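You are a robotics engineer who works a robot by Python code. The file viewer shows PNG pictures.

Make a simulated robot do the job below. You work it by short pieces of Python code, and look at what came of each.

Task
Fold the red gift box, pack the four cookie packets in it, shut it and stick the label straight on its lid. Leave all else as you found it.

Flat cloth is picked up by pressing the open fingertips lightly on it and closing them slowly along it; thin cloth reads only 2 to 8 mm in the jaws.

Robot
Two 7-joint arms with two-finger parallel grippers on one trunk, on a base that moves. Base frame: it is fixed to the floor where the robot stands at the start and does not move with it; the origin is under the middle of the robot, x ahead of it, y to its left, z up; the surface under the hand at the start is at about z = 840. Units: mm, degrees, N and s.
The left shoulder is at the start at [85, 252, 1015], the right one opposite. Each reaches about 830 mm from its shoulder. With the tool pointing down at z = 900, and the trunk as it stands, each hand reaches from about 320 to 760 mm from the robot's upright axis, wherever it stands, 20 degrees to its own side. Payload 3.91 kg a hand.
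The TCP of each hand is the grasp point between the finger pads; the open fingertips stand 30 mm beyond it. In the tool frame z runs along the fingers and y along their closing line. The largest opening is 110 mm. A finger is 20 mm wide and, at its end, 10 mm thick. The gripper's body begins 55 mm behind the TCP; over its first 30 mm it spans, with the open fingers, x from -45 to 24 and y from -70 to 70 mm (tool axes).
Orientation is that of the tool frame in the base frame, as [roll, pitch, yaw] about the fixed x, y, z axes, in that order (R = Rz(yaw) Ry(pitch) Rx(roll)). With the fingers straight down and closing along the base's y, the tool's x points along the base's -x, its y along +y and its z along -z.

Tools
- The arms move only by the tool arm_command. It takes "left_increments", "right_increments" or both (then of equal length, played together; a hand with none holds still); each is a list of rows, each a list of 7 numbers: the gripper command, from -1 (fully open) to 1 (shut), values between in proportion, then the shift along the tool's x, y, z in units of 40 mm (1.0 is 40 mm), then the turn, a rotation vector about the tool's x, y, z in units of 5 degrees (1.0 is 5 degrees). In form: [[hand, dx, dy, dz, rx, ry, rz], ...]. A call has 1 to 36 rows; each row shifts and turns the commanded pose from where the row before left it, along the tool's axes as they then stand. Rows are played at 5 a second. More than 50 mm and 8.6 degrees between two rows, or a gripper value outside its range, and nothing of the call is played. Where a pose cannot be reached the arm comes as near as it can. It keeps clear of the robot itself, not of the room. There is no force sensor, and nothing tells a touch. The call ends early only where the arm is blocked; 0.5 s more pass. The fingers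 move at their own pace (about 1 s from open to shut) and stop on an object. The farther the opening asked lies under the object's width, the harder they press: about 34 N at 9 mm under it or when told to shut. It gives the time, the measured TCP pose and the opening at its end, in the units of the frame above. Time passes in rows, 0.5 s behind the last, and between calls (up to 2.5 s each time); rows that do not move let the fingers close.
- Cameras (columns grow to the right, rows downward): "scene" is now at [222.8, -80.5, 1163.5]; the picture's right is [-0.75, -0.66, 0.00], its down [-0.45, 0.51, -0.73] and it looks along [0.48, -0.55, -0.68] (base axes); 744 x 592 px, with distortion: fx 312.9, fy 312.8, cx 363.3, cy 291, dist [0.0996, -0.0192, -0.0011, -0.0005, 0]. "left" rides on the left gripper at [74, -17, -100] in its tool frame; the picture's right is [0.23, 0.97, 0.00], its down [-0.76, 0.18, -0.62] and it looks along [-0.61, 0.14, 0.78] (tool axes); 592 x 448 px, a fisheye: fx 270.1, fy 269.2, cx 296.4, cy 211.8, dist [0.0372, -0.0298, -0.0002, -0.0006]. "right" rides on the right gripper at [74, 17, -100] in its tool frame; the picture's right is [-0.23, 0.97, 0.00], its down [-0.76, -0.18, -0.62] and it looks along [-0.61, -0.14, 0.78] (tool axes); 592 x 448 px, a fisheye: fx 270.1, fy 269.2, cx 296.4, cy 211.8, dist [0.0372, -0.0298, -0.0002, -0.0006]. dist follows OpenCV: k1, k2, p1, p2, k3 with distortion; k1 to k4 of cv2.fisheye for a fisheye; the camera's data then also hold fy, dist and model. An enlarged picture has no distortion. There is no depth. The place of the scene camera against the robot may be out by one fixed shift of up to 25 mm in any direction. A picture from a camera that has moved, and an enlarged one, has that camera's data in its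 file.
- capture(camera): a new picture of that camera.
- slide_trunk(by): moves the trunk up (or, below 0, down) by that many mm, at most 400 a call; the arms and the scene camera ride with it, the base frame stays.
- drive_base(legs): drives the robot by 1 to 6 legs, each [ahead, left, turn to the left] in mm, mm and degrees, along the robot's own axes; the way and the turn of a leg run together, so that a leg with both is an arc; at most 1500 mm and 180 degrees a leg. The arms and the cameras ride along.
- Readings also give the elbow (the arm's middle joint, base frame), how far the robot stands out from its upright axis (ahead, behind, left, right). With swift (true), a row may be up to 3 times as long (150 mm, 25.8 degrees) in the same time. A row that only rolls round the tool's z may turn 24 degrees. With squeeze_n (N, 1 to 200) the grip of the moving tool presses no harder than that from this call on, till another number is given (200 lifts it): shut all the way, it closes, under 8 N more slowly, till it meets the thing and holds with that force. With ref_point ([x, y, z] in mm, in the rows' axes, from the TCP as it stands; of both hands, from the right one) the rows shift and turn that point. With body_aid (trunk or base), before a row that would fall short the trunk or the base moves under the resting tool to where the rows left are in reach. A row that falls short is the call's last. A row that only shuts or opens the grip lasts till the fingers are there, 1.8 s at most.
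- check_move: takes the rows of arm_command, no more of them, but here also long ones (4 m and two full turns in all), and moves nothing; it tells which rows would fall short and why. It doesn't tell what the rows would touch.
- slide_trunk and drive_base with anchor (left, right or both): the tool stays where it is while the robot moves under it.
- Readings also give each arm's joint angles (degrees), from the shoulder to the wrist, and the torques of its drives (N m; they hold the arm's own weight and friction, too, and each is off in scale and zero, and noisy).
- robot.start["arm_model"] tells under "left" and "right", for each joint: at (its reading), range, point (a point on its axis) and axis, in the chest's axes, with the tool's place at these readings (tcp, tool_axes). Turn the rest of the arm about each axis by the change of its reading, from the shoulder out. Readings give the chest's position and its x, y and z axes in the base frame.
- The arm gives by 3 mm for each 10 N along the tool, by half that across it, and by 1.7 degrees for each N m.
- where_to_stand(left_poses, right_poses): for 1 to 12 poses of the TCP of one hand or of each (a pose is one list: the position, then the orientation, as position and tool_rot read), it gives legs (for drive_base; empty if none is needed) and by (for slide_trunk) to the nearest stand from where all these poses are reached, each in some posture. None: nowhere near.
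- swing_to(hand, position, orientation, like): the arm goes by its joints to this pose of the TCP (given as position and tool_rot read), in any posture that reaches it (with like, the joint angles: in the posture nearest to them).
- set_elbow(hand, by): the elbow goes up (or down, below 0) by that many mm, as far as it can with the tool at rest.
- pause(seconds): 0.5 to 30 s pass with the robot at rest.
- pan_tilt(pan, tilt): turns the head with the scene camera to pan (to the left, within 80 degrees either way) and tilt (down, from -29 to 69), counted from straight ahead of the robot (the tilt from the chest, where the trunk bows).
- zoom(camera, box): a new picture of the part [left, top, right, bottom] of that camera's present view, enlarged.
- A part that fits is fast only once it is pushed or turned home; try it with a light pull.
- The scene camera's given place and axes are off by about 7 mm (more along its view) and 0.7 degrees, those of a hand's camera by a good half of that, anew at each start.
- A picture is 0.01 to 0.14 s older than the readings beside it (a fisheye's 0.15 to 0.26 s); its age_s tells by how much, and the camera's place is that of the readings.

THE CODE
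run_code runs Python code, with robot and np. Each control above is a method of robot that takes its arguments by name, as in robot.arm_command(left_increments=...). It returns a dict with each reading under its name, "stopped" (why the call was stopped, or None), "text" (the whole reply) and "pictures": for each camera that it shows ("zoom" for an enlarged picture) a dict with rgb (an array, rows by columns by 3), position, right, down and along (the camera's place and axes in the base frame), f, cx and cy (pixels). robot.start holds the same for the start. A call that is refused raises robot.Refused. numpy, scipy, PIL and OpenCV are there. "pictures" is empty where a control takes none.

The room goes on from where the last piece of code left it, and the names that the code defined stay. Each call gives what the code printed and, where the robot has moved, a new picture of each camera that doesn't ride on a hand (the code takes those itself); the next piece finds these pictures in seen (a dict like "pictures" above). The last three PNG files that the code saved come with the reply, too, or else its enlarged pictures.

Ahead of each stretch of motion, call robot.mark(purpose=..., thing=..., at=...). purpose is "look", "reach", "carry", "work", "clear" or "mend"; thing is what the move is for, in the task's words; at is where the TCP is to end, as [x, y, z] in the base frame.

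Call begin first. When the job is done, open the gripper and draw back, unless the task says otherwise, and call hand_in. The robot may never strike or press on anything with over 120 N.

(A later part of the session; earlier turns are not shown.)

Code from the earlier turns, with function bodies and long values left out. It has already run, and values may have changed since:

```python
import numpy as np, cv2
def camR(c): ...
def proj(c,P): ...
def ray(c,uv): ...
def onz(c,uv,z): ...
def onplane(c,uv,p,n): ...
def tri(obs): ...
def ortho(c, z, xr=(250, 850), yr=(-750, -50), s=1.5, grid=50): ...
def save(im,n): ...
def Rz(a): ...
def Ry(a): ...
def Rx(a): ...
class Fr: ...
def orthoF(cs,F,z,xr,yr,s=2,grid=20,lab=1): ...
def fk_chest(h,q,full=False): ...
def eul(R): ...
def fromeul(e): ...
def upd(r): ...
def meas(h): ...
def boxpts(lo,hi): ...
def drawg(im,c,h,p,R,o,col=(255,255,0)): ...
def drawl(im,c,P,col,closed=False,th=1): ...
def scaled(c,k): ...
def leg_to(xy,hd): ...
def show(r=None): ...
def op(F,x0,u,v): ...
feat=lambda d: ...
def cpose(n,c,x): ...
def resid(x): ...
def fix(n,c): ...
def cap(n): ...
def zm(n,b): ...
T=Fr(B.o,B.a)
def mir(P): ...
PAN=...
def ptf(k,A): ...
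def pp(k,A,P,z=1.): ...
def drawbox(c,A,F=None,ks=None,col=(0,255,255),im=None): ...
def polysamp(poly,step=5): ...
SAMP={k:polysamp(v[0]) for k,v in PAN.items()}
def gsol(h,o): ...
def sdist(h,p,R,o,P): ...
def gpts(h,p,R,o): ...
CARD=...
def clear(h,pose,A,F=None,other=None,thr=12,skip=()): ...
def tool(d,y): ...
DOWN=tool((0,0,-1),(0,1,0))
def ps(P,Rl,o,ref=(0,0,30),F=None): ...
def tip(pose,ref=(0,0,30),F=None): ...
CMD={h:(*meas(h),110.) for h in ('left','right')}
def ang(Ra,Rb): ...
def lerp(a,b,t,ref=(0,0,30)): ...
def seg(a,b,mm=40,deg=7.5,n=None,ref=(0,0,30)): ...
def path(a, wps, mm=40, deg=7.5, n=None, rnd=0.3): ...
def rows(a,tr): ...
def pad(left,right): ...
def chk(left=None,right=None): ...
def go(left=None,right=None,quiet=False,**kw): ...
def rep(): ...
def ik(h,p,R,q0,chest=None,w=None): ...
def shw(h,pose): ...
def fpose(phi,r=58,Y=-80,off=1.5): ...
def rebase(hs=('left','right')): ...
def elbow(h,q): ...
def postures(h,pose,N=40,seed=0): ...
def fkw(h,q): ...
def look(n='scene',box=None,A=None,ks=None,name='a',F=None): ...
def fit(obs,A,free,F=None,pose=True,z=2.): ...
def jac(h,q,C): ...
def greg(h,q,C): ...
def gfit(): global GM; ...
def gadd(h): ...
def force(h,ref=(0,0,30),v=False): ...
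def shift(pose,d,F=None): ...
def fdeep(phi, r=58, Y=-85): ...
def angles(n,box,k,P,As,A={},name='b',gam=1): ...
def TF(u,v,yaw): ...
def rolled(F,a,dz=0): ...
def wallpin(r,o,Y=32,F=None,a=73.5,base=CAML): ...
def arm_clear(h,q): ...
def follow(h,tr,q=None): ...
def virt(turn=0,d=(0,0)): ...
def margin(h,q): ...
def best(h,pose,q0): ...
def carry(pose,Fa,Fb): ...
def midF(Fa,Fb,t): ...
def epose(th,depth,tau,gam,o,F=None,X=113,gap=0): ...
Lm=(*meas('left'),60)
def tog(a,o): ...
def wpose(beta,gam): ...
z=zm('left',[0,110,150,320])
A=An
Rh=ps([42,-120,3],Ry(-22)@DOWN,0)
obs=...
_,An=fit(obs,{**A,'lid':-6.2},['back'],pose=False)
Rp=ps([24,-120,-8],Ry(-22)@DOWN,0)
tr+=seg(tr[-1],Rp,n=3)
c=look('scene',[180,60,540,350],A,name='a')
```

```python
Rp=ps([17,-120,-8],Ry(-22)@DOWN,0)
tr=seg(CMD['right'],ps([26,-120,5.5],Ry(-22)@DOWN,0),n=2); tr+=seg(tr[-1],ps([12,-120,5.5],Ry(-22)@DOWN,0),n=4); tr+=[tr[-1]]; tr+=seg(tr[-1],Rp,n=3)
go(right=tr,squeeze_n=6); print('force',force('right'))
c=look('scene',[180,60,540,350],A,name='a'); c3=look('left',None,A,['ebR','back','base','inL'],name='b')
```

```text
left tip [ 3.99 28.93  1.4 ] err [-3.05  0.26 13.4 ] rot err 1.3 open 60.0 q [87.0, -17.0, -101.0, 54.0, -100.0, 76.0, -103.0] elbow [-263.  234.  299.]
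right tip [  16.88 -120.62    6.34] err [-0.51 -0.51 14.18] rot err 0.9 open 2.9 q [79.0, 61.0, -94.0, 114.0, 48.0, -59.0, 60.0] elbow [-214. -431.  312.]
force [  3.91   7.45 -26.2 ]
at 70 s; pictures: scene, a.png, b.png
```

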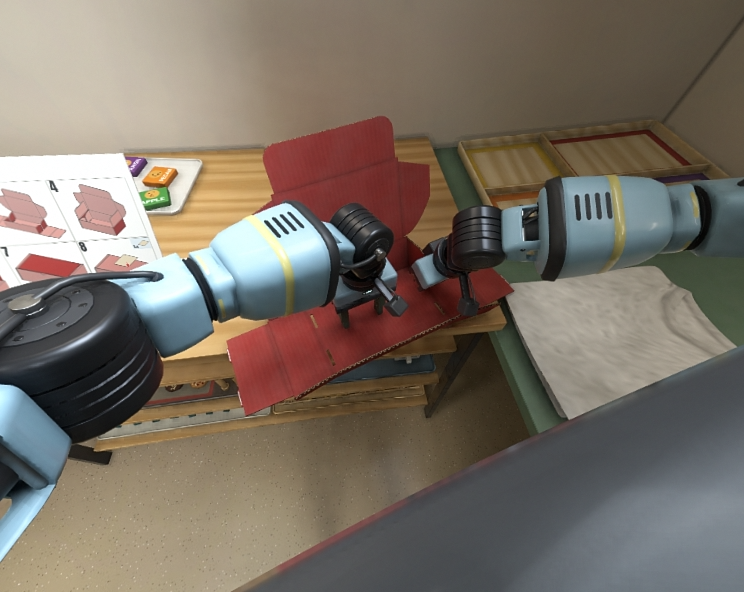

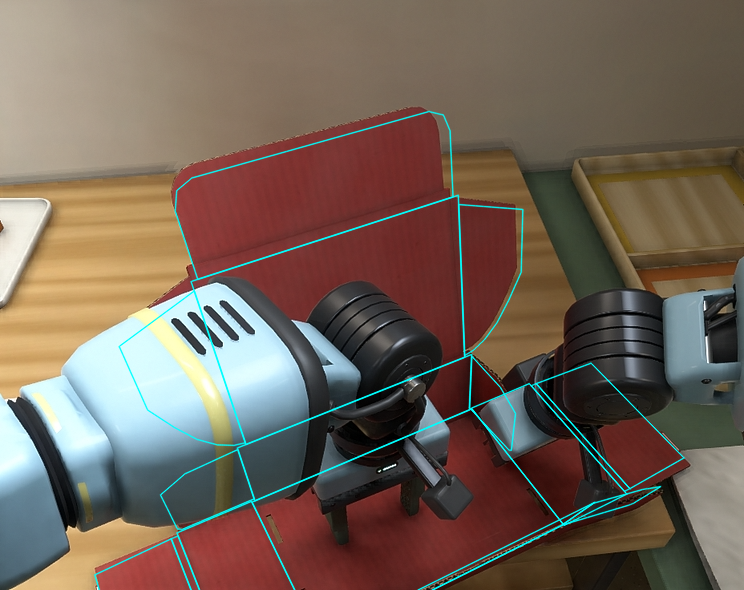

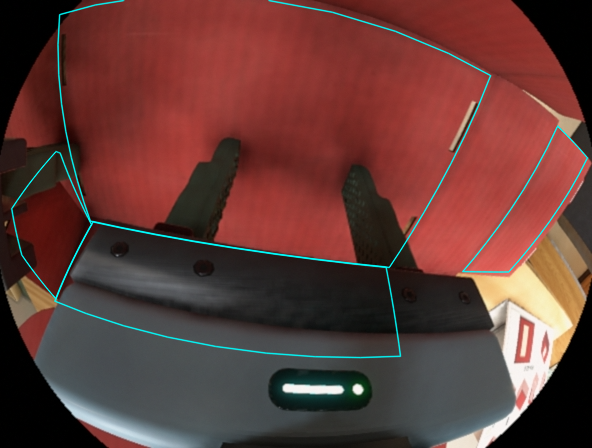

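```python
obs=[(c,'lid',(306.5,-112),(449,188)),(c,'dustR',(277,-175.5),(516,203)),(c,'tuck',((373,90),(373,-90)),(300,135),1),(c,'lid',(306.5,112),(188,268)),(c,'inL',(73,274),(94,570)),(c,'inR',(-73,-274),(690,465)),(c3,'base',(-42,117),(463,126)),(c3,'base',(79,123),(388,267))]
Bn,An=fit(obs[:-1],{**A,'lid':-6.2},['back'])
z=zm('left',[0,110,150,320]); im=(np.clip((z['rgb']/255.)**.6,0,1)*255).astype(np.uint8); save(drawbox(z,An,Bn,ks=['ebR','back'],im=im),'b')
z2=zm('right',[200,100,380,280]); im=(np.clip((z2['rgb']/255.)**.6,0,1)*255).astype(np.uint8); save(drawbox(z2,An,Bn,ks=['ebR','back'],im=im),'c')
def side_view(poses,A,F,xr=(-130,150),zr=(-20,200),s=3,ks=('base','back','front','ebR','efR','lid')):
    im=np.full((int((zr[1]-zr[0])*s),int((xr[1]-xr[0])*s),3),255,np.uint8); f=lambda P:np.c_[(P[:,0]-xr[0])*s,(zr[1]-P[:,2])*s].astype(np.int32)
    for k in ks: cv2.polylines(im,[f(pp(k,A,PAN[k][0]))],True,(200,0,0),2)
    for h,(p,R,o) in poses:
        for k,(lo,hi) in gsol(h,o).items(): cv2.polylines(im,[cv2.convexHull(f(F.l(boxpts(lo,hi)@R.T+p)))],True,(0,120,0),1)
    return im
save(side_view([('right',(*meas('right'),3))],An,Bn),'a')
```

```text
fit: T pos [-83.22 -34.36   0.  ] yaw 19.6 {'front': 73.5, 'efL': -9.0, 'efR': -9.0, 'ebR': 90.0, 'back': 75.1, 'lid': -6.2, 'tuck': 0.0} rms 0.64 max 1.6
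at 70 s; pictures: b.png, c.png, a.png
```

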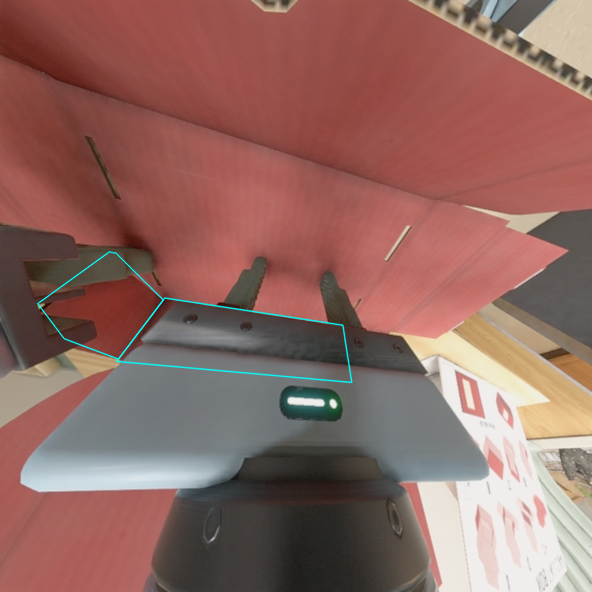

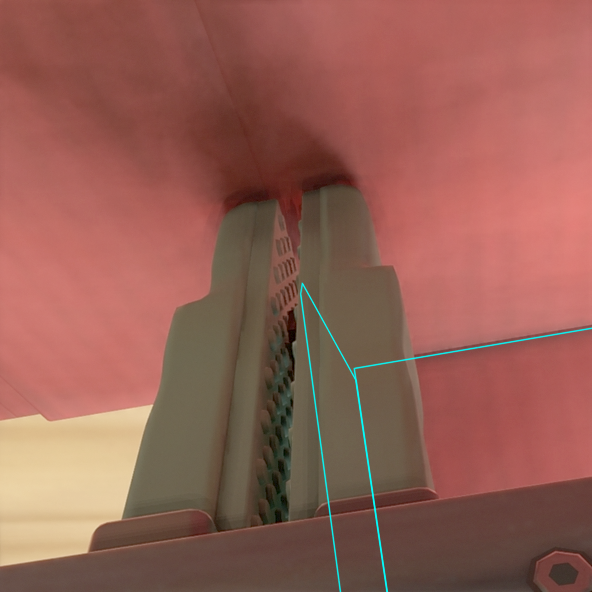

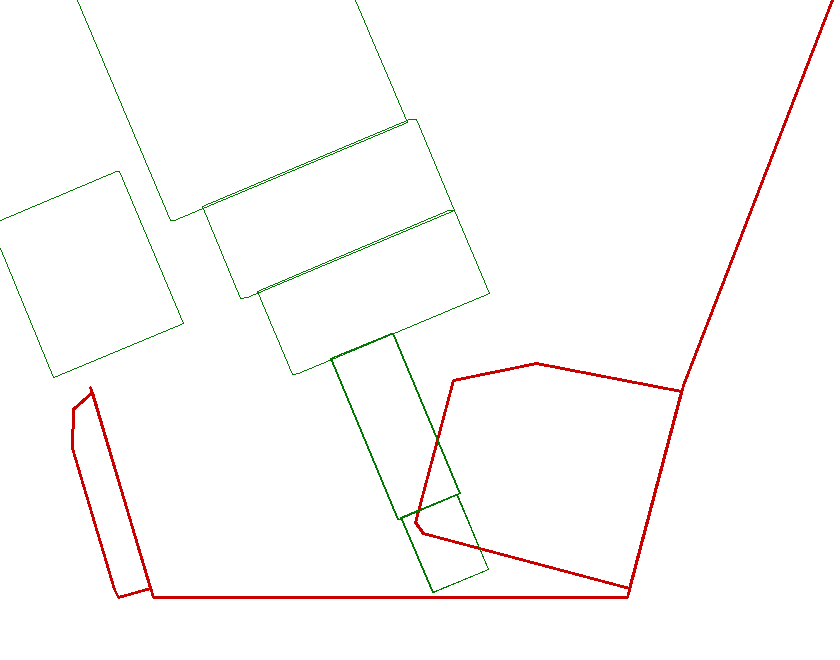

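```python
B=Bn; A=An
def fingerpts(o,which=(1,-1)):
    out=[]
    for s in which:
        for z in np.r_[np.linspace(30,3.2,12),np.linspace(3,-55,22)]:
            th=8 if z>29 else (10 if z>3.1 else 15.5)
            for x in (-10,-5,0,5,10):
                for y in (0,th/2,th): out.append((x,s*(o/2+y),z))
    return np.array(out)
def touch(k,A,P,Rl,o=0,gap=0.,which=(1,-1),ref=(0,0,30),F=None,side=-1):
    # put the fingers against panel k (side -1: its outer face) near the flat point P
    F=F or B; Rp,t=ptf(k,A); Rt=Rp.T@Rl; G=(fingerpts(o,which)-np.array(ref,float))@Rt.T+np.array([*P,0.])
    poly=np.array(PAN[k][0],np.float32); ins=np.array([cv2.pointPolygonTest(poly,(float(g[0]),float(g[1])),True)>-0.8 for g in G])
    dz=(-0.35-gap-G[ins,2].max()) if side<0 else (2.35+gap-G[ins,2].min())
    return ps(Rp@np.array([*P,dz])+t,Rl,o,ref,F)
def ebL(th,tau,gam,P=(107,172),gap=0): return touch('ebL',{**A,'ebL':th},P,Ry(-gam)@Rx(-tau)@DOWN,gap=gap)
def efL(th,tau,gam,P=(-103,176),gap=0): return touch('efL',{**A,'efL':th},P,Ry(-gam)@Rx(-tau)@DOWN,gap=gap)
Rm=(*meas('right'),3); A['ebL']=0
s0=ebL(0,38,0,(107,180),gap=5)
sq=[(0,38,0),(15,38,0),(30,37,3),(45,35,6),(60,32,9),(75,29,12),(90,26,14),(105,23,16),(120,20,18),(133,18,19),(145,16,20)]
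fold1=[ebL(*s,P=(107,max(174,179-i))) for i,s in enumerate(sq)]
app=[shift(CMD['left'],[0,0,16])]; 
app+=path(app[0],[ps([10,110,75],Rx(-15)@DOWN,20),ps([45,218,42],Rx(-38)@DOWN,0),shift(s0,[0,36,4]),s0],mm=32,rnd=.3)
for p in app: print(tip(p),clear('left',p,A,other=Rm,thr=9))
for s,p in zip(sq,fold1): print(s[0],tip(p),clear('left',p,{**A,'ebL':s[0]},other=Rm,thr=9))
Q=follow('left',app+fold1); print([round(arm_clear('left',q)) for q,e in Q])
chk(app+fold1);
```

```text
[ 9.88 29.26  4.  ] ['base/tip:3', 'TABLE:4', 'HAND/hous:25']
[ 9.91 50.5  22.68] []
[ 9.94 71.81 41.42] []
[10.24 93.6  59.6 ] []
[ 14.1  119.2   68.08] []
[ 21.32 144.93  64.33] []
[ 29.37 169.77  56.74] []
[ 37.84 194.5   49.06] []
[ 54.   214.95  40.36] []
[ 82.25 216.85  32.68] ['CARD:17']
[108.89 209.46  25.28] ['CARD:-3']
[109.87 180.    21.76] ['ebL/tip:8', 'ebL/fing:5', 'CARD:5']
0 [105.58 179.    22.9 ] ['ebL/tip:4', 'ebL/fing:1', 'CARD:9']
15 [ 87.84 180.5   27.62] ['ebL/tip:4', 'ebL/fing:1', 'CARD:24']
30 [ 71.94 177.3   31.85] ['ebL/tip:3', 'ebL/fing:1']
45 [ 57.98 170.    35.56] ['ebL/tip:2', 'ebL/fing:2']
60 [ 46.76 159.31  38.55] ['ebL/tip:1', 'ebL/fing:3']
75 [ 38.74 145.36  40.68] ['ebL/tip:1', 'ebL/fing:5']
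90 [ 34.01 129.27  41.94] ['ebL/tip:0', 'ebL/fing:7']
105 [ 33.11 116.38  42.18] ['ebL/tip:1', 'ebL/fing:9']
120 [ 35.49 102.89  41.55] ['ebL/tip:2']
133 [40.36 91.68 40.25] ['ebL/tip:2']
145 [47.2  82.33 38.43] ['ebL/tip:2']
[224, 206, 194, 188, 176, 155, 132, 115, 99, 72, 45, 34, 39, 56, 81, 105, 129, 153, 171, 183, 191, 193, 194]
23 rows: every row is in reach
at 70 s; pictures: scene
```

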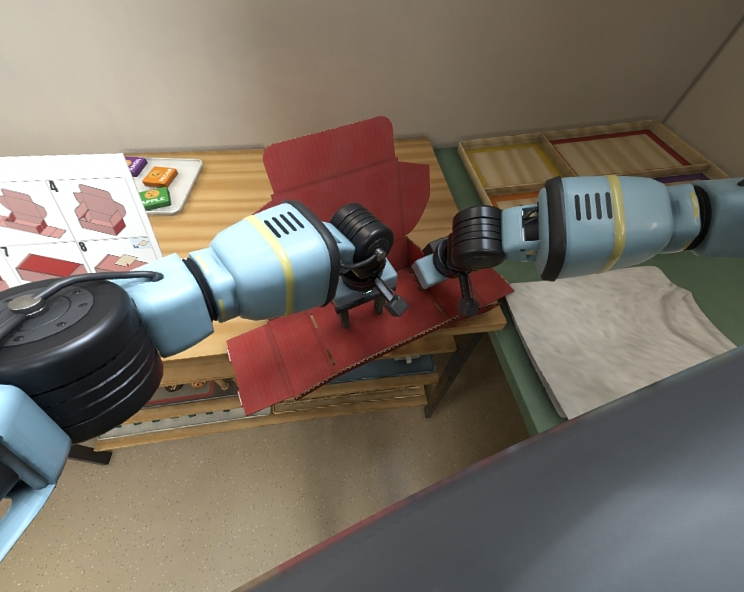

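```python
z=zm('scene',[385,195,515,330]); im=(np.clip((z['rgb']/255.)**.7,0,1)*255).astype(np.uint8); save(np.hstack([im,drawg(im.copy(),z,'right',*Rm)]),'a')
res=[]
def minclear(h,p,A,ks):
    d1=min(min(v for q,v in sdist(h,p[0],p[1],p[2],B.w(pp(k,A,SAMP[k]))).items()) for k in ks); d2=min(sdist(h,p[0],p[1],p[2],T.w(CARD)).values()); return d1,d2
for tau in (20,25,30,35,40,45):
  for gam in (-5,5,15):
    for roll in (0,30,60,90):
        Rl=Ry(-gam)@Rx(-tau)@Rz(roll)@DOWN
        try: s=touch('ebL',A,(107,182),Rl,gap=4)
        except Exception: continue
        ds=[minclear('left',q,A,['dustL','lid']) for q in (s,shift(s,[0,26,0]))]
        res.append((min(min(d) for d in ds),tau,gam,roll,np.round(ds).tolist(),tip(s).round()))
for r_ in sorted(res,key=lambda t:-t[0])[:12]: print(r_)
```

```text
(19.11808378217995, 40, 15, 60, [[24.0, 34.0], [49.0, 19.0]], array([113., 182.,  21.]))
(17.95930027434667, 40, 5, 30, [[19.0, 29.0], [41.0, 18.0]], array([107., 182.,  23.]))
(17.074628195892195, 40, 15, 30, [[24.0, 30.0], [47.0, 17.0]], array([111., 182.,  21.]))
(16.661543685994516, 35, 15, 60, [[17.0, 43.0], [41.0, 26.0]], array([114., 182.,  21.]))
(16.450358669735852, 35, 15, 30, [[16.0, 35.0], [39.0, 22.0]], array([113., 182.,  21.]))
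(15.5241004713988, 30, 5, 60, [[16.0, 37.0], [32.0, 16.0]], array([116., 182.,  20.]))
(13.129168638056363, 45, 5, 30, [[27.0, 24.0], [50.0, 13.0]], array([106., 182.,  23.]))
(13.084191019226452, 40, -5, 30, [[14.0, 23.0], [39.0, 13.0]], array([106., 182.,  23.]))
(12.398831323118229, 45, 15, 60, [[32.0, 26.0], [58.0, 12.0]], array([112., 182.,  21.]))
(11.921211297296326, 45, 15, 30, [[33.0, 25.0], [56.0, 12.0]], array([110., 182.,  22.]))
(11.819148935036075, 30, 15, 60, [[12.0, 50.0], [34.0, 32.0]], array([118., 182.,  20.]))
(11.646917261927683, 25, 5, 60, [[12.0, 47.0], [23.0, 24.0]], array([118., 182.,  20.]))
at 70 s; pictures: a.png
```

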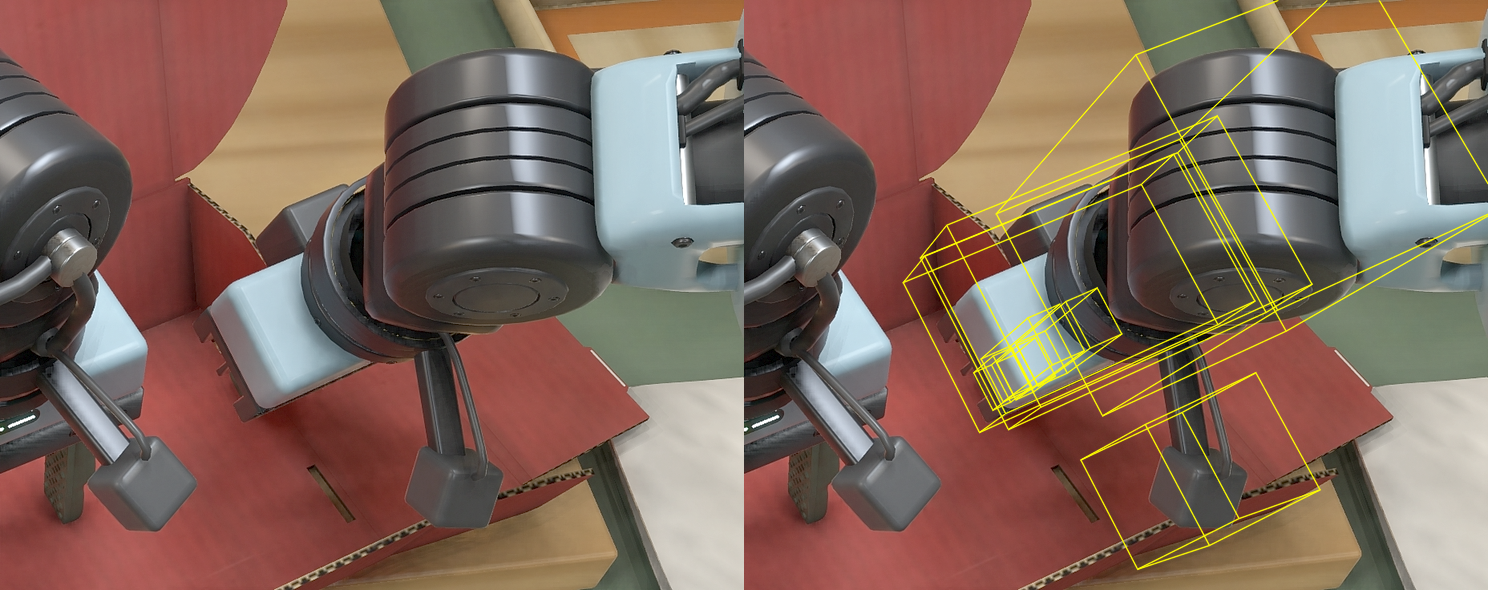

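```python
def gsol(h,o):
    s=-1 if h=='left' else 1; w=max(59,o/2+17)
    return {'f+':([-10,o/2,3],[10,o/2+10,30]),'f-':([-10,-o/2-10,3],[10,-o/2,30]),
     'F+':([-11,o/2,-55],[11,o/2+16,3]),'F-':([-11,-o/2-16,-55],[11,-o/2,3]),
     'body':([-24,-w,-112],[24,w,-55]),'hous':([-46,-28,-120],[-20,28,-60]),
     'wrist':([-42,-42,-235],[42,42,-115]),'cam':([60,s*19-20,-135],[103,s*19+20,-92])}
def ori(tau,gam,roll): return Ry(-gam)@Rx(-tau)@Rz(roll)@DOWN
def ebL(th,tau,gam,roll,P=(107,172),gap=0): return touch('ebL',{**A,'ebL':th},P,ori(tau,gam,roll),gap=gap)
s0=ebL(0,34,10,35,(107,183),gap=4)
sq=[(0,34,10,35),(15,34,10,33),(30,33,10,29),(45,32,11,25),(60,30,12,20),(75,28,13,16),(90,26,14,12),(105,23,16,8),(120,20,18,4),(133,18,19,0),(146,16,20,0)]
fold1=[ebL(*s,P=(107,max(175,181-1.5*i))) for i,s in enumerate(sq)]
app=[shift(CMD['left'],[0,0,16])]
app+=path(app[0],[ps([10,110,75],ori(15,3,12),20),ps([45,212,40],ori(34,10,35),0),shift(s0,[2,30,0]),s0],mm=26,rnd=.25)
for p in app: print(tip(p),clear('left',p,A,other=Rm,thr=12))
for s,p in zip(sq,fold1): print(s[0],tip(p),clear('left',p,{**A,'ebL':s[0]},other=Rm,thr=12))
Q=follow('left',app+fold1); print([round(arm_clear('left',q)) for q,e in Q])
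chk(app+fold1);
```

```text
[ 9.88 29.26  4.  ] ['base/tip:3', 'TABLE:4', 'HAND/body:31']
[ 9.91 46.76 19.39] []
[ 9.93 64.31 34.82] []
[ 9.96 81.92 50.31] []
[ 10.55 100.39  64.54] []
[ 14.65 122.03  69.01] []
[ 21.31 142.97  63.69] []
[ 28.35 163.47  56.65] []
[ 35.41 184.04  49.59] []
[ 45.12 203.58  42.08] []
[ 65.44 212.31  34.43] []
[ 89.16 212.66  27.96] ['ebL/tip:7']
[111.15 207.52  21.86] ['CARD:29']
[109.89 183.    21.76] ['ebL/tip:5', 'ebL/fing:4']
0 [106.96 181.    22.54] ['ebL/tip:2', 'ebL/fing:-0']
15 [ 86.75 181.75  27.91] ['ebL/tip:2', 'ebL/fing:-0']
30 [ 70.46 177.57  32.24] ['ebL/tip:2', 'ebL/fing:0']
45 [ 57.36 170.06  35.73] ['ebL/tip:1', 'ebL/fing:1']
60 [ 47.17 160.06  38.44] ['ebL/tip:2', 'ebL/fing:3']
75 [ 38.19 147.11  40.83] ['ebL/tip:2', 'ebL/fing:5']
90 [ 33.05 130.94  42.2 ] ['ebL/tip:1', 'ebL/fing:7']
105 [ 32.41 115.2   42.36] ['ebL/tip:1', 'ebL/fing:8']
120 [ 34.77 102.18  41.74] ['ebL/tip:2', 'ebL/fing:10']
133 [39.66 91.   40.44] ['ebL/tip:2']
146 [47.34 80.78 38.4 ] ['ebL/tip:2']
[224, 208, 199, 194, 191, 184, 170, 154, 141, 131, 112, 89, 66, 64, 67, 87, 105, 123, 140, 157, 172, 184, 192, 194, 196]
25 rows: every row is in reach
at 70 s; pictures: scene
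```

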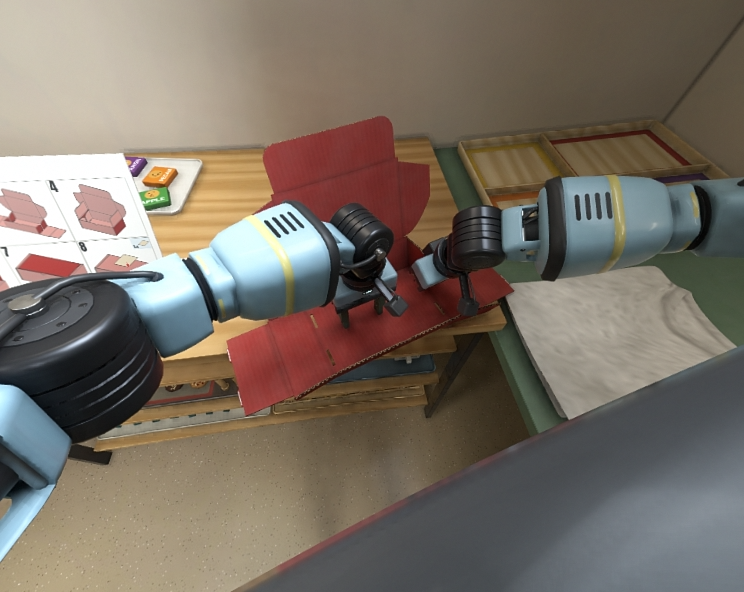

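```python
Rp=shift(CMD['right'],[0,0,-5])
robot.mark(purpose='reach',thing='red gift box: left back ear',at=s0[0].tolist())
go(app[:11],seg(CMD['right'],Rp,n=2)); print(force('right')); gadd('left')
c=look('scene',[180,60,540,350],A,name='a'); c3=look('left',None,A,['ebL','back','sideL','dustL','base'],name='b')
```

```text
left tip [ 66.05 211.97  34.43] err [ 0.54 -0.33 -0.02] rot err 0.1 open 0.0 q [80.0, 36.0, -89.0, 100.0, -108.0, 45.0, -80.0] elbow [-370.  510.  276.]
right tip [  23.69 -119.65    6.26] err [-0.39 -0.43 19.08] rot err 1.0 open 2.9 q [81.0, 62.0, -96.0, 114.0, 48.0, -58.0, 60.0] elbow [-214. -435.  315.]
[  9.38   8.49 -36.97]
at 74 s; pictures: scene, a.png, b.png
```

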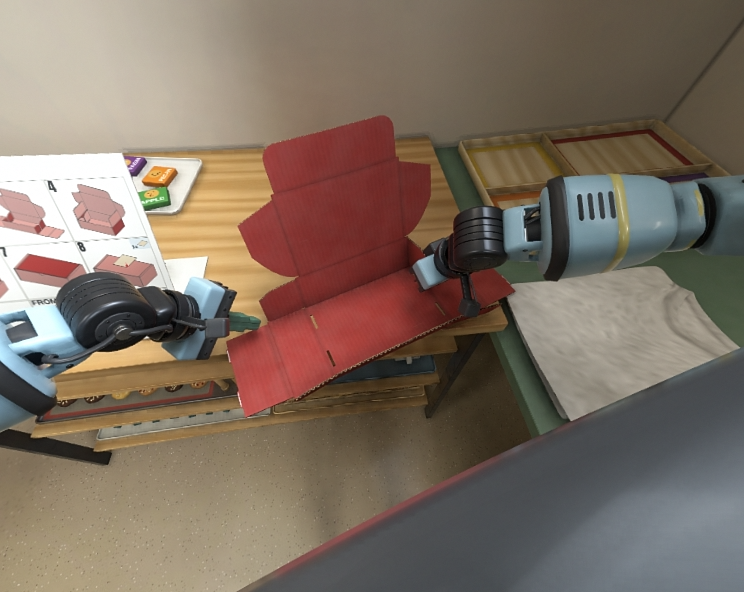

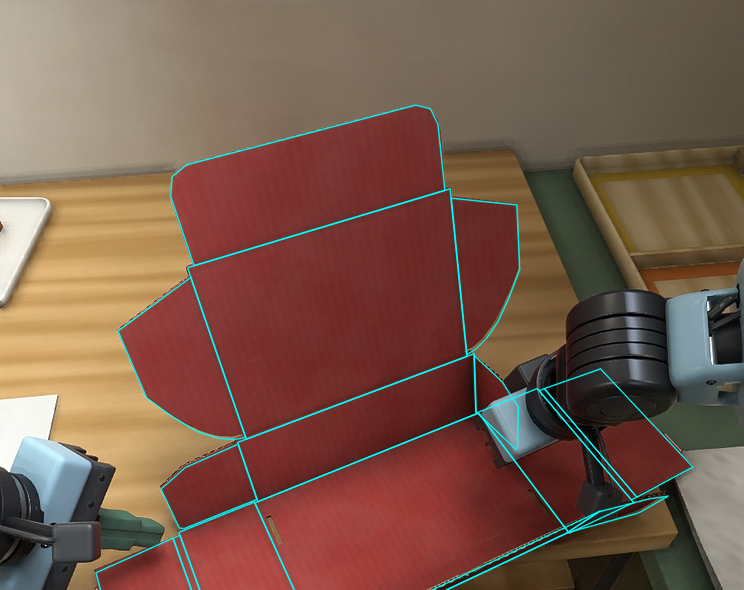

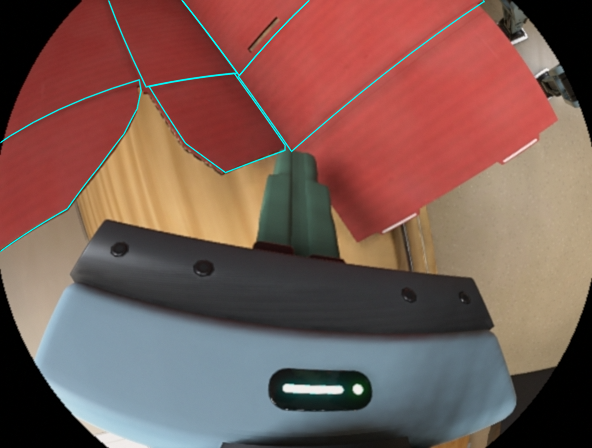

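```python
robot.mark(purpose='work',thing='red gift box: crease the left back ear',at=fold1[-1][0].tolist())
go(app[11:]+fold1[1:],[CMD['right']]); print('L',force('left'))
A['ebL']=146
c=look('scene',[180,130,540,420],A,name='a'); c3=look('left',None,A,['ebL','back','sideL','dustL','base'],name='b')
```

```text
left tip [46.34 81.4  37.06] err [-0.93  0.55 -1.29] rot err 0.3 open 0.0 q [90.0, 6.0, -101.0, 91.0, -126.0, 64.0, -84.0] elbow [-269.  366.  308.]
right tip [  23.76 -119.44    6.24] err [-0.28 -0.24 19.08] rot err 0.8 open 2.9 q [81.0, 61.0, -96.0, 114.0, 48.0, -58.0, 60.0] elbow [-212. -432.  318.]
L [ 2.5  -2.37 -4.47]
at 77 s; pictures: scene, a.png, b.png
```

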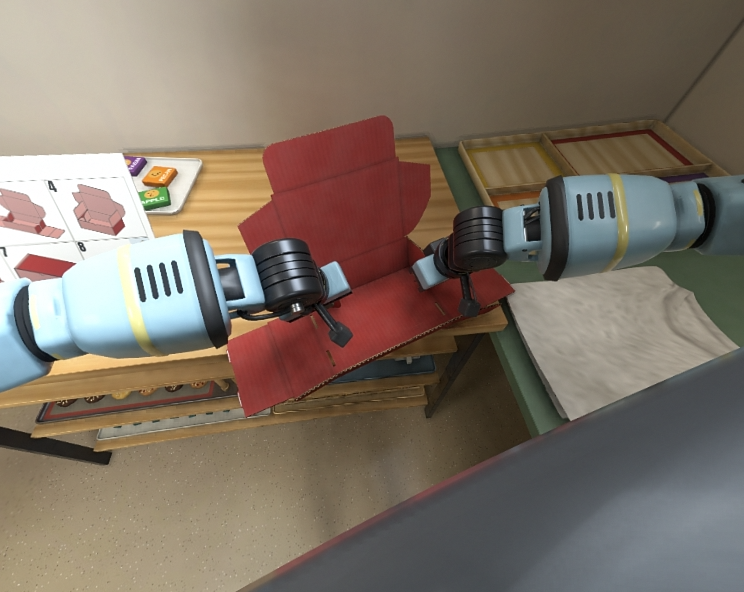

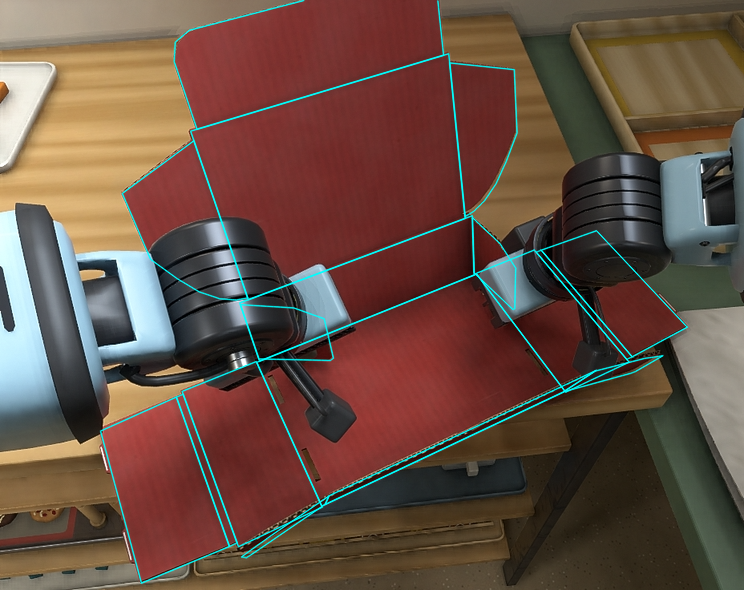

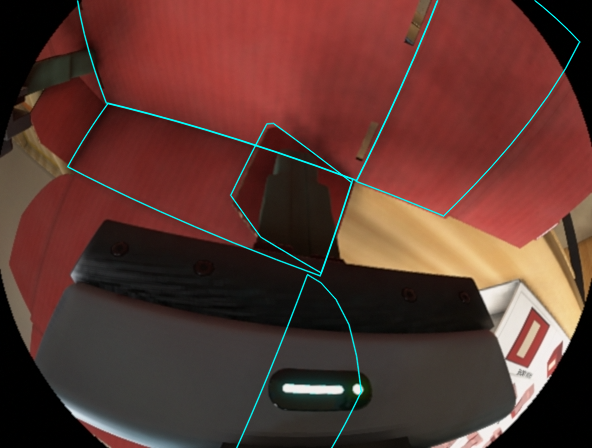

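```python
A['ebL']=70
def efL(th,tau,gam,P=(-97,178),gap=0,wall=78): return touch('efL',{**A,'efL':th,'front':wall},P,ori(tau,gam,0),gap=gap)
unl=[ebL(*s,P=(107,175)) for s in [(128,18,19,0),(108,20,17,0),(88,21,15,0),(68,21,14,0),(55,20,13,0)]]
f0=efL(-10,14,14,(-99,180),gap=7,wall=73.5)
mv=path(unl[-1],[ps([10,205,40],ori(16,13,0),0),ps([-110,222,28],ori(14,14,0),0),shift(f0,[-4,28,0]),f0],mm=36,rnd=.25)
sq=[(0,14,13,75),(18,14,12,77),(36,14,10,78),(54,14,8,78),(72,14,6,78),(90,14,3,78),(106,13,0,78),(121,12,-2,78),(135,11,-4,78),(147,10,-5,78)]
fold2=[efL(s[0],s[1],s[2],wall=s[3]) for s in sq]
for p in mv: print(tip(p),clear('left',p,A,other=Rm,thr=10))
for s,p in zip(sq,fold2): print(s[0],tip(p),clear('left',p,{**A,'efL':s[0],'front':s[3]},other=Rm,thr=10))
r=chk(unl+mv+fold2); assert 'short' not in r['text']
robot.mark(purpose='reach',thing='red gift box: left front ear',at=f0[0].tolist())
go(unl+mv,[CMD['right']])
c=look('scene',[180,200,460,424],A,name='a'); c3=look('left',None,A,['efL','front','sideL'],name='b')
```

```text
[ 28.12 189.12  38.67] []
[ -0.19 205.31  38.71] []
[-32.21 210.98  35.78] []
[-64.38 215.54  32.56] []
[-96.55 219.56  28.92] []
[-118.01  206.81   14.29] []
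[-116.01  175.16   10.9 ] ['efL/fing:8']
0 [-96.17 178.    15.03] ['efL/tip:2', 'efL/fing:0']
18 [-78.55 179.48  19.58] ['efL/tip:2', 'efL/fing:1']
36 [-61.49 175.91  23.12] ['efL/tip:2', 'efL/fing:1']
54 [-45.66 166.49  26.49] ['efL/tip:2', 'efL/fing:1']
72 [-32.86 150.75  29.21] ['efL/tip:1', 'efL/fing:2']
90 [-26.01 130.46  30.67] ['efL/tip:1', 'efL/fing:2']
106 [-24.8  116.14  30.92] ['efL/tip:2', 'efL/fing:3']
121 [-27.19 101.91  30.41] ['efL/tip:2', 'efL/fing:4']
135 [-33.    88.83  29.18] ['efL/tip:2', 'efL/fing:5']
147 [-40.78  78.7   27.53] ['efL/tip:2', 'efL/fing:6']
22 rows: every row is in reach
left tip [-116.05  175.8    10.01] err [-0.25  0.63 -0.94] rot err 0.6 open 0.0 q [82.0, 18.0, -106.0, 124.0, -139.0, 77.0, -64.0] elbow [-314.  431.  266.]
right tip [  23.96 -119.38    6.24] err [-0.07 -0.15 19.08] rot err 0.9 open 2.7 q [81.0, 61.0, -96.0, 114.0, 48.0, -58.0, 60.0] elbow [-212. -432.  318.]
at 80 s; pictures: scene, a.png, b.png
```

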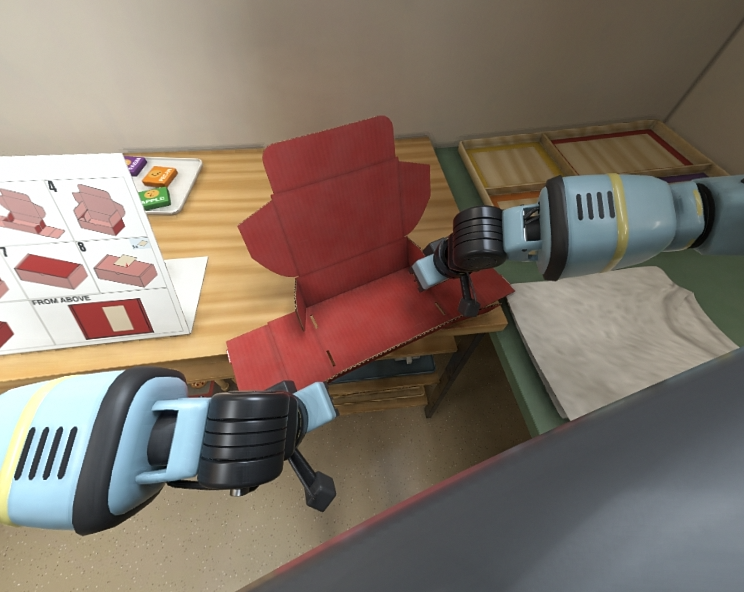

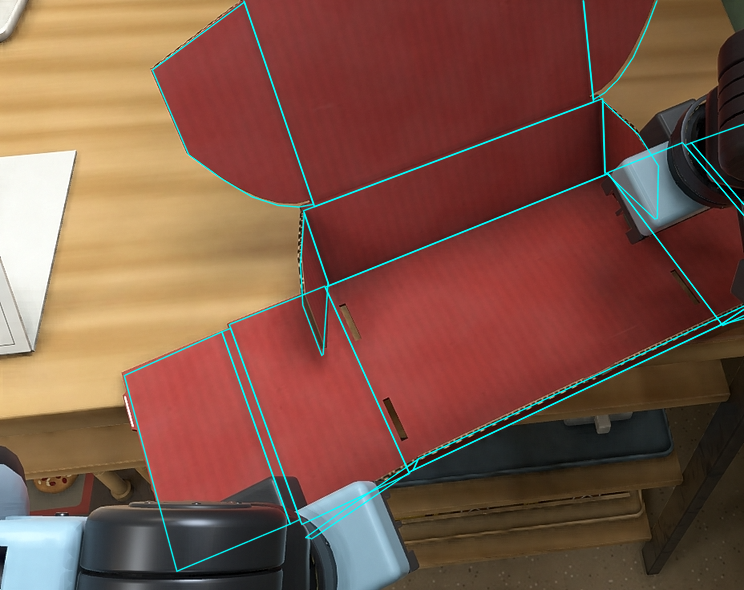

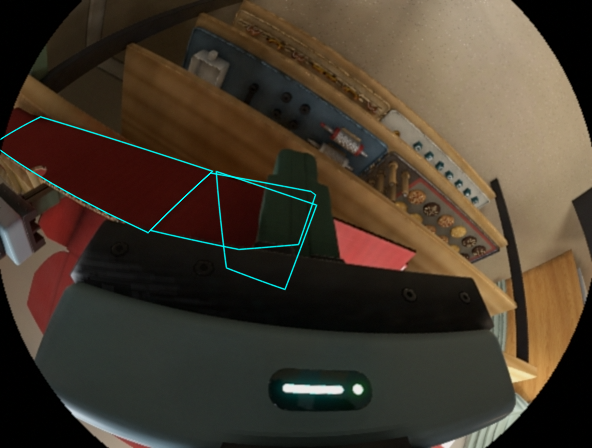

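```python
robot.mark(purpose='work',thing='red gift box: crease the left front ear',at=fold2[-1][0].tolist())
unl2=[efL(*s,wall=78) for s in [(128,12,-3),(108,13,0),(88,14,2),(68,15,3),(52,16,3)]]
go(fold2,[CMD['right']]); print(force('left'))
c3=look('left',None,{**A,'efL':147,'front':76},['efL','front','sideL'],name='b')
go(unl2,[CMD['right']]); A['efL']=70
c=look('scene',[180,200,460,424],A,name='a'); c3=look('left',None,A,['efL','front','sideL','ebL'],name='c')
```

```text
left tip [-38.81  78.6   26.54] err [ 1.86 -0.21 -0.96] rot err 0.3 open 0.0 q [87.0, 2.0, -96.0, 85.0, -102.0, 73.0, -91.0] elbow [-270.  342.  290.]
right tip [  24.06 -119.33    6.24] err [ 0.03 -0.16 19.08] rot err 0.9 open 2.7 q [81.0, 61.0, -96.0, 114.0, 48.0, -58.0, 60.0] elbow [-212. -432.  318.]
[-0.47 -1.75 -3.84]
left tip [-47.   170.45  26.72] err [0.7  2.01 0.67] rot err 0.2 open 0.0 q [87.0, 22.0, -100.0, 110.0, -115.0, 65.0, -83.0] elbow [-311.  449.  297.]
right tip [  22.48 -119.16    5.54] err [-1.56  0.07 18.38] rot err 0.9 open 2.7 q [81.0, 61.0, -96.0, 114.0, 48.0, -58.0, 60.0] elbow [-212. -432.  318.]
at 84 s; pictures: scene, b.png, a.png, c.png
```

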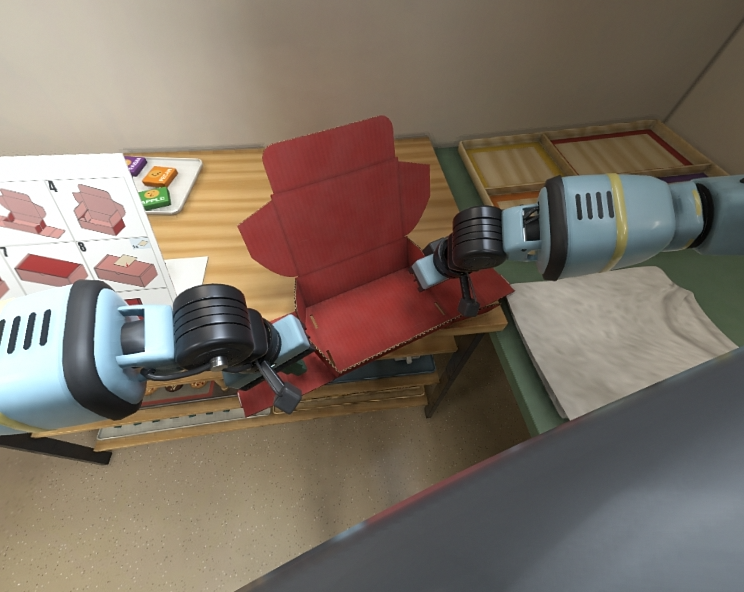

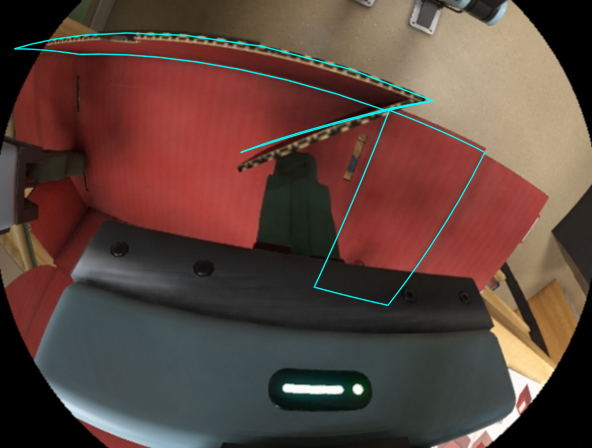

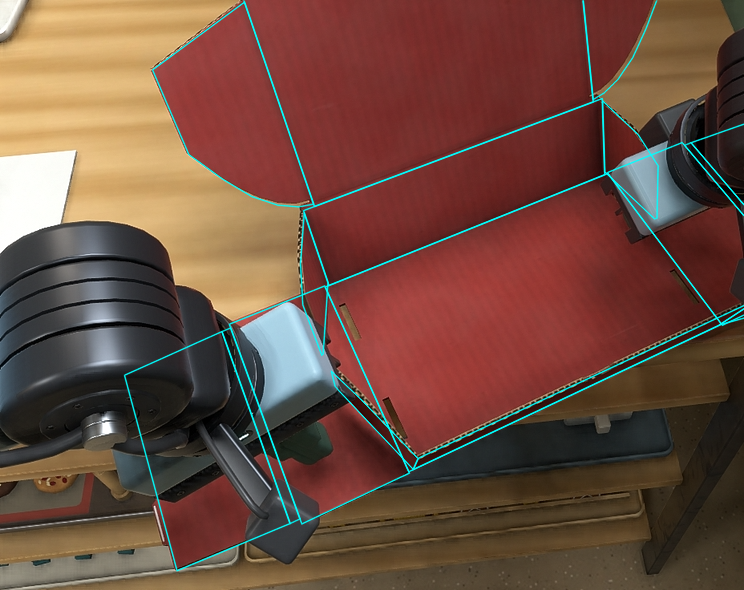

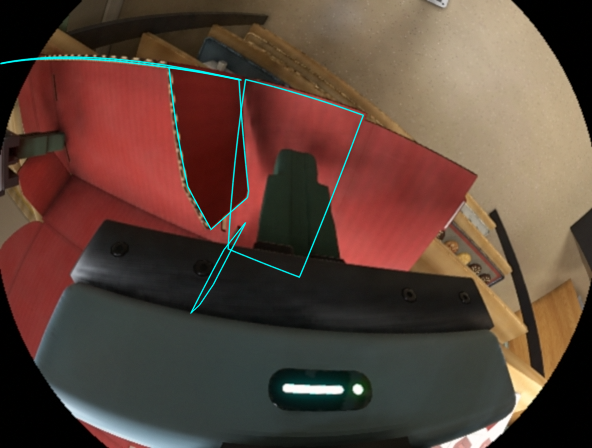

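```python
from scipy.optimize import fsolve, brentq
def pdist(k,A,G,side=-1):
    Rp,t=ptf(k,A); Lc=(G-t)@Rp; poly=np.array(PAN[k][0],np.float32); lo=poly.min(0);hi=poly.max(0)
    dz=-0.35-Lc[:,2] if side<0 else Lc[:,2]-2.35
    out=np.maximum(np.maximum(lo[1]-Lc[:,1],Lc[:,1]-hi[1]),0)
    d=np.where(out>0,np.hypot(out,np.maximum(dz,0)),dz); i=d.argmin(); return d[i],Lc[i,1]
def sideA(n,c1,phi): return {**A,'side'+n:c1,'sp'+n:phi/2,'in'+n:phi/2,'ef'+n:90 if c1>60 else 70,'eb'+n:90 if c1>60 else 70}
def rollpose(n,c1,phi,tau,o,X=0,g=(0,0)):
    s=1 if n=='L' else -1; a=sideA(n,c1,phi); Rl=Rx(-s*tau)@DOWN
    Gi=(fingerpts(o,(-s,))-[0,0,30])@Rl.T; Go=(fingerpts(o,(s,))-[0,0,30])@Rl.T
    Rw,tw=ptf('side'+n,a); Ri,ti=ptf('in'+n,a)
    # two plane contacts
    nw=-Rw[:,2]; ni=-Ri[:,2]
    M=np.array([nw[1:],ni[1:]]); b=np.array([nw@tw+.35+g[0]-(Go@nw).min(),ni@ti+.35+g[1]-(Gi@ni).min()])
    y,z=np.linalg.solve(M,b); P=np.array([X,y,z])
    return ps(P,Rl,o),(round(pdist('side'+n,a,Go+P)[1]*s-196.5),round(pdist('in'+n,a,Gi+P)[1]*s-203))
def front_view(poses,A,F=None,yr=(20,330),zr=(-60,200),s=2,ks=('base','sideL','spL','inL'),im=None,col=(0,120,0)):
    F=F or B
    if im is None: im=np.full((int((zr[1]-zr[0])*s),int((yr[1]-yr[0])*s),3),255,np.uint8)
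    f=lambda P:np.c_[(yr[1]-P[:,1])*s,(zr[1]-P[:,2])*s].astype(np.int32)
    for k in ks: cv2.polylines(im,[f(pp(k,A,PAN[k][0]))],True,(200,0,0),2)
    for h,(p,R,o) in poses:
        for k,(lo,hi) in gsol(h,o).items():
            if k[0] in 'fFb': cv2.polylines(im,[cv2.convexHull(f(F.l(boxpts(lo,hi)@R.T+p)))],True,col,1)
    return im
def liftpose(n,c1,phi,d,tau,o,X=0,gap=0):
    s=1 if n=='L' else -1
    return touch('in'+n,sideA(n,c1,phi),(X,s*(203+d)),Rx(-s*tau)@DOWN,o,gap,which=(-s,),ref=(0,-s*(o/2+8),30))
LA=[(0,0,56,58,6),(7,6,54,59,12),(15,12,51,60,20),(24,19,47,61,29),(34,26,43,62,38),(44,33,39,62,46),(54,39,36,62,52)]
LB=[(64,44,62,55),(73,40,62,55),(82,38,60,55),(90,40,56,55),(90,52,49,53),(90,65,42,50),(90,78,35,47),(90,91,29,45),(90,104,24,44),(90,117,19,43),(90,130,15,42),(90,142,11,38),(90,152,8,33),(90,161,5,27),(90,169,3,20),(90,175,1,14)]
ims=[]
stA=[liftpose('L',*s) for s in LA]
for s,p in zip(LA,stA): print(s,tip(p),clear('left',p,sideA('L',*s[:2]),other=Rm,thr=8)); ims.append(front_view([('left',p)],sideA('L',*s[:2]),s=1))
stB=[]
for s in LB:
    p,info=rollpose('L',*s); stB.append(p); print(s,tip(p),info,clear('left',p,sideA('L',*s[:2]),other=Rm,thr=5,skip=('sideL','inL'))); ims.append(front_view([('left',p)],sideA('L',*s[:2]),s=1))
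ims=ims[:20]; save(np.vstack([np.hstack(ims[i:i+5]) for i in range(0,20,5)]),'a')
```

```text
(0, 0, 56, 58, 6) [  0.   264.83 -21.7 ] ['inL/tip:1', 'inL/fing:7']
(7, 6, 54, 59, 12) [  0.   264.1    2.93] ['inL/tip:1']
(15, 12, 51, 60, 20) [ -0.   256.49  26.03] ['inL/tip:1', 'inL/fing:7']
(24, 19, 47, 61, 29) [ -0.   242.69  44.88] ['inL/tip:1', 'inL/fing:4']
(34, 26, 43, 62, 38) [ -0.   224.06  59.38] ['inL/tip:1']
(44, 33, 39, 62, 46) [  0.   203.71  68.04] ['inL/tip:0']
(54, 39, 36, 62, 52) [ -0.   183.47  72.7 ] ['inL/tip:2']
(64, 44, 62, 55) [ -0.   152.2  108.55] (15, 69) []
(73, 40, 62, 55) [  0.   136.52 107.12] (7, 65) []
(82, 38, 60, 55) [  0.   121.36 101.28] (1, 55) ['spL/tip:3']
(90, 40, 56, 55) [  0.   108.97  92.3 ] (-5, 44) ['spL/tip:5']
(90, 52, 49, 53) [ -0.   106.96  85.94] (-9, 40) []
(90, 65, 42, 50) [  0.   105.77  79.81] (-11, 36) []
(90, 78, 35, 47) [  0.   105.1   74.48] (-13, 34) []
(90, 91, 29, 45) [ -0.   104.67  68.92] (-16, 33) []
(90, 104, 24, 44) [  0.   104.25  62.54] (-21, 34) []
(90, 117, 19, 43) [  0.   104.02  55.21] (-26, 37) []
(90, 130, 15, 42) [  0.   104.07  45.61] (-34, 42) []
(90, 142, 11, 38) [  0.   105.7   37.03] (-41, 47) ['ebL/tip:4', 'efL/tip:4']
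(90, 152, 8, 33) [ -0.   108.01  29.59] (-47, 51) ['ebL/tip:4', 'efL/tip:4']
(90, 161, 5, 27) [ -0.   110.9   22.97] (-53, 55) ['ebL/tip:5', 'efL/tip:5']
(90, 169, 3, 20) [  0.   114.36  19.16] (-56, 57) ['ebL/tip:5', 'efL/tip:5', 'spL/fing:4']
(90, 175, 1, 14) [ -0.   117.35  19.81] (-55, 55) ['ebL/tip:4', 'efL/tip:4', 'spL/fing:2']
at 84 s; pictures: a.png
```

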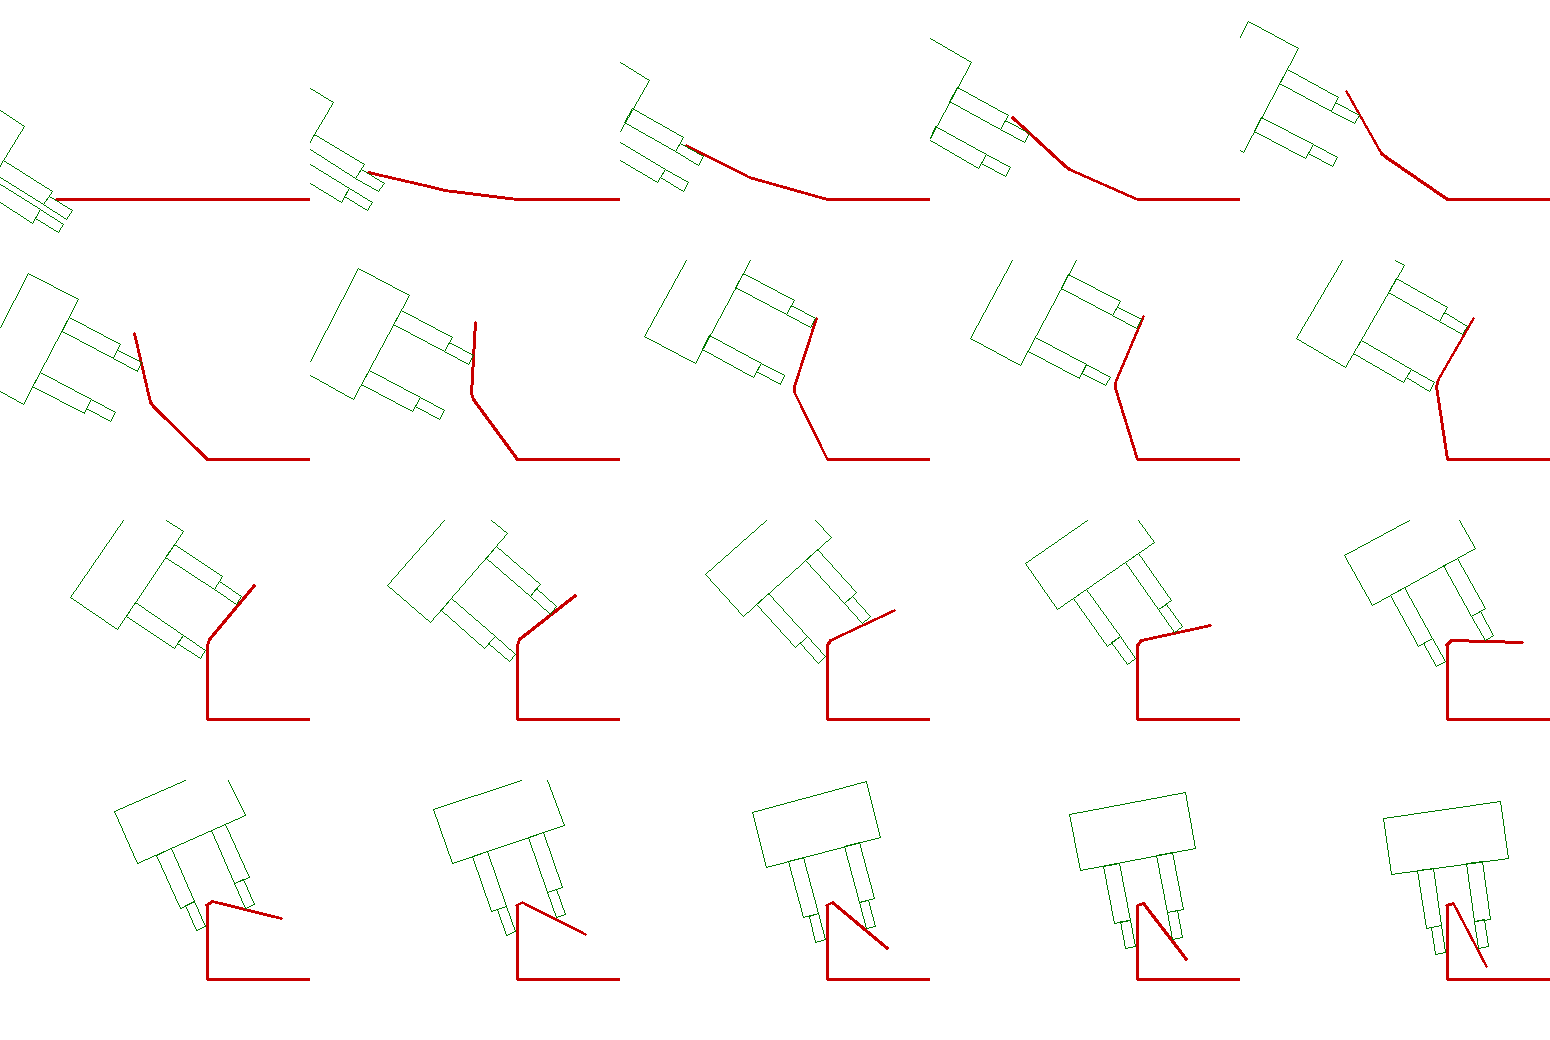

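```python
def sp(n,Y,z,tau,o,X=0):
    s=1 if n=='L' else -1; return ps([X,s*Y,z],Rx(-s*tau)@DOWN,o)
mid=[sp('L',*s) for s in [(166,74,62,54),(149,75,62,55),(133,76,61,55),(119,77,58,55),(108.5,77.5,53,55)]]
LC=[(90,68,45,54),(90,80,37,50),(90,92,30,47),(90,104,24,45),(90,117,19,43),(90,130,15,42),(90,142,11,38),(90,152,8,33),(90,161,5,27),(90,169,3,21),(90,175,1,15)]
stC=[rollpose('L',*s) for s in LC]; print([(tip(p).round().tolist(),i) for p,i in stC]); stC=[p for p,i in stC]
u0=shift(stA[0],[0,0,-3])
app=path(CMD['left'],[ps([-20,270,38],Rx(-40)@DOWN,3),ps([0,304,5],Rx(-54)@DOWN,6),ps([0,296,-27],Rx(-58)@DOWN,6),u0],mm=30,rnd=.3)
for p in app: print(tip(p),clear('left',p,A,other=Rm,thr=10))
Q=follow('left',app+stA+mid); print([round(arm_clear('left',q)) for q,e in Q])
r=chk(app+stA+mid+stC); assert 'short' not in r['text']
```

```text
[([0.0, 105.0, 76.0], (-18, 36)), ([0.0, 104.0, 72.0], (-18, 35)), ([0.0, 104.0, 67.0], (-19, 35)), ([-0.0, 104.0, 62.0], (-22, 35)), ([0.0, 104.0, 55.0], (-26, 37)), ([0.0, 104.0, 46.0], (-34, 42)), ([0.0, 106.0, 37.0], (-41, 47)), ([-0.0, 108.0, 30.0], (-47, 51)), ([-0.0, 111.0, 23.0], (-53, 55)), ([0.0, 114.0, 14.0], (-61, 62)), ([0.0, 117.0, 8.0], (-66, 67))]
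[-40.92 193.64  29.  ] []
[-33.99 218.91  31.98] []
[-27.01 244.31  34.9 ] []
[-19.03 269.16  33.74] []
[ -9.26 288.25  20.29] []
[ -0.5  301.92   0.93] []
[  0.   293.61 -24.86] []
[  0.   264.83 -24.7 ] ['inL/tip:4', 'inL/fing:6']
[193, 180, 174, 171, 157, 139, 119, 111, 113, 124, 132, 137, 137, 136, 132, 128, 125, 125, 129, 138]
31 rows: every row is in reach
at 84 s; pictures: scene
```

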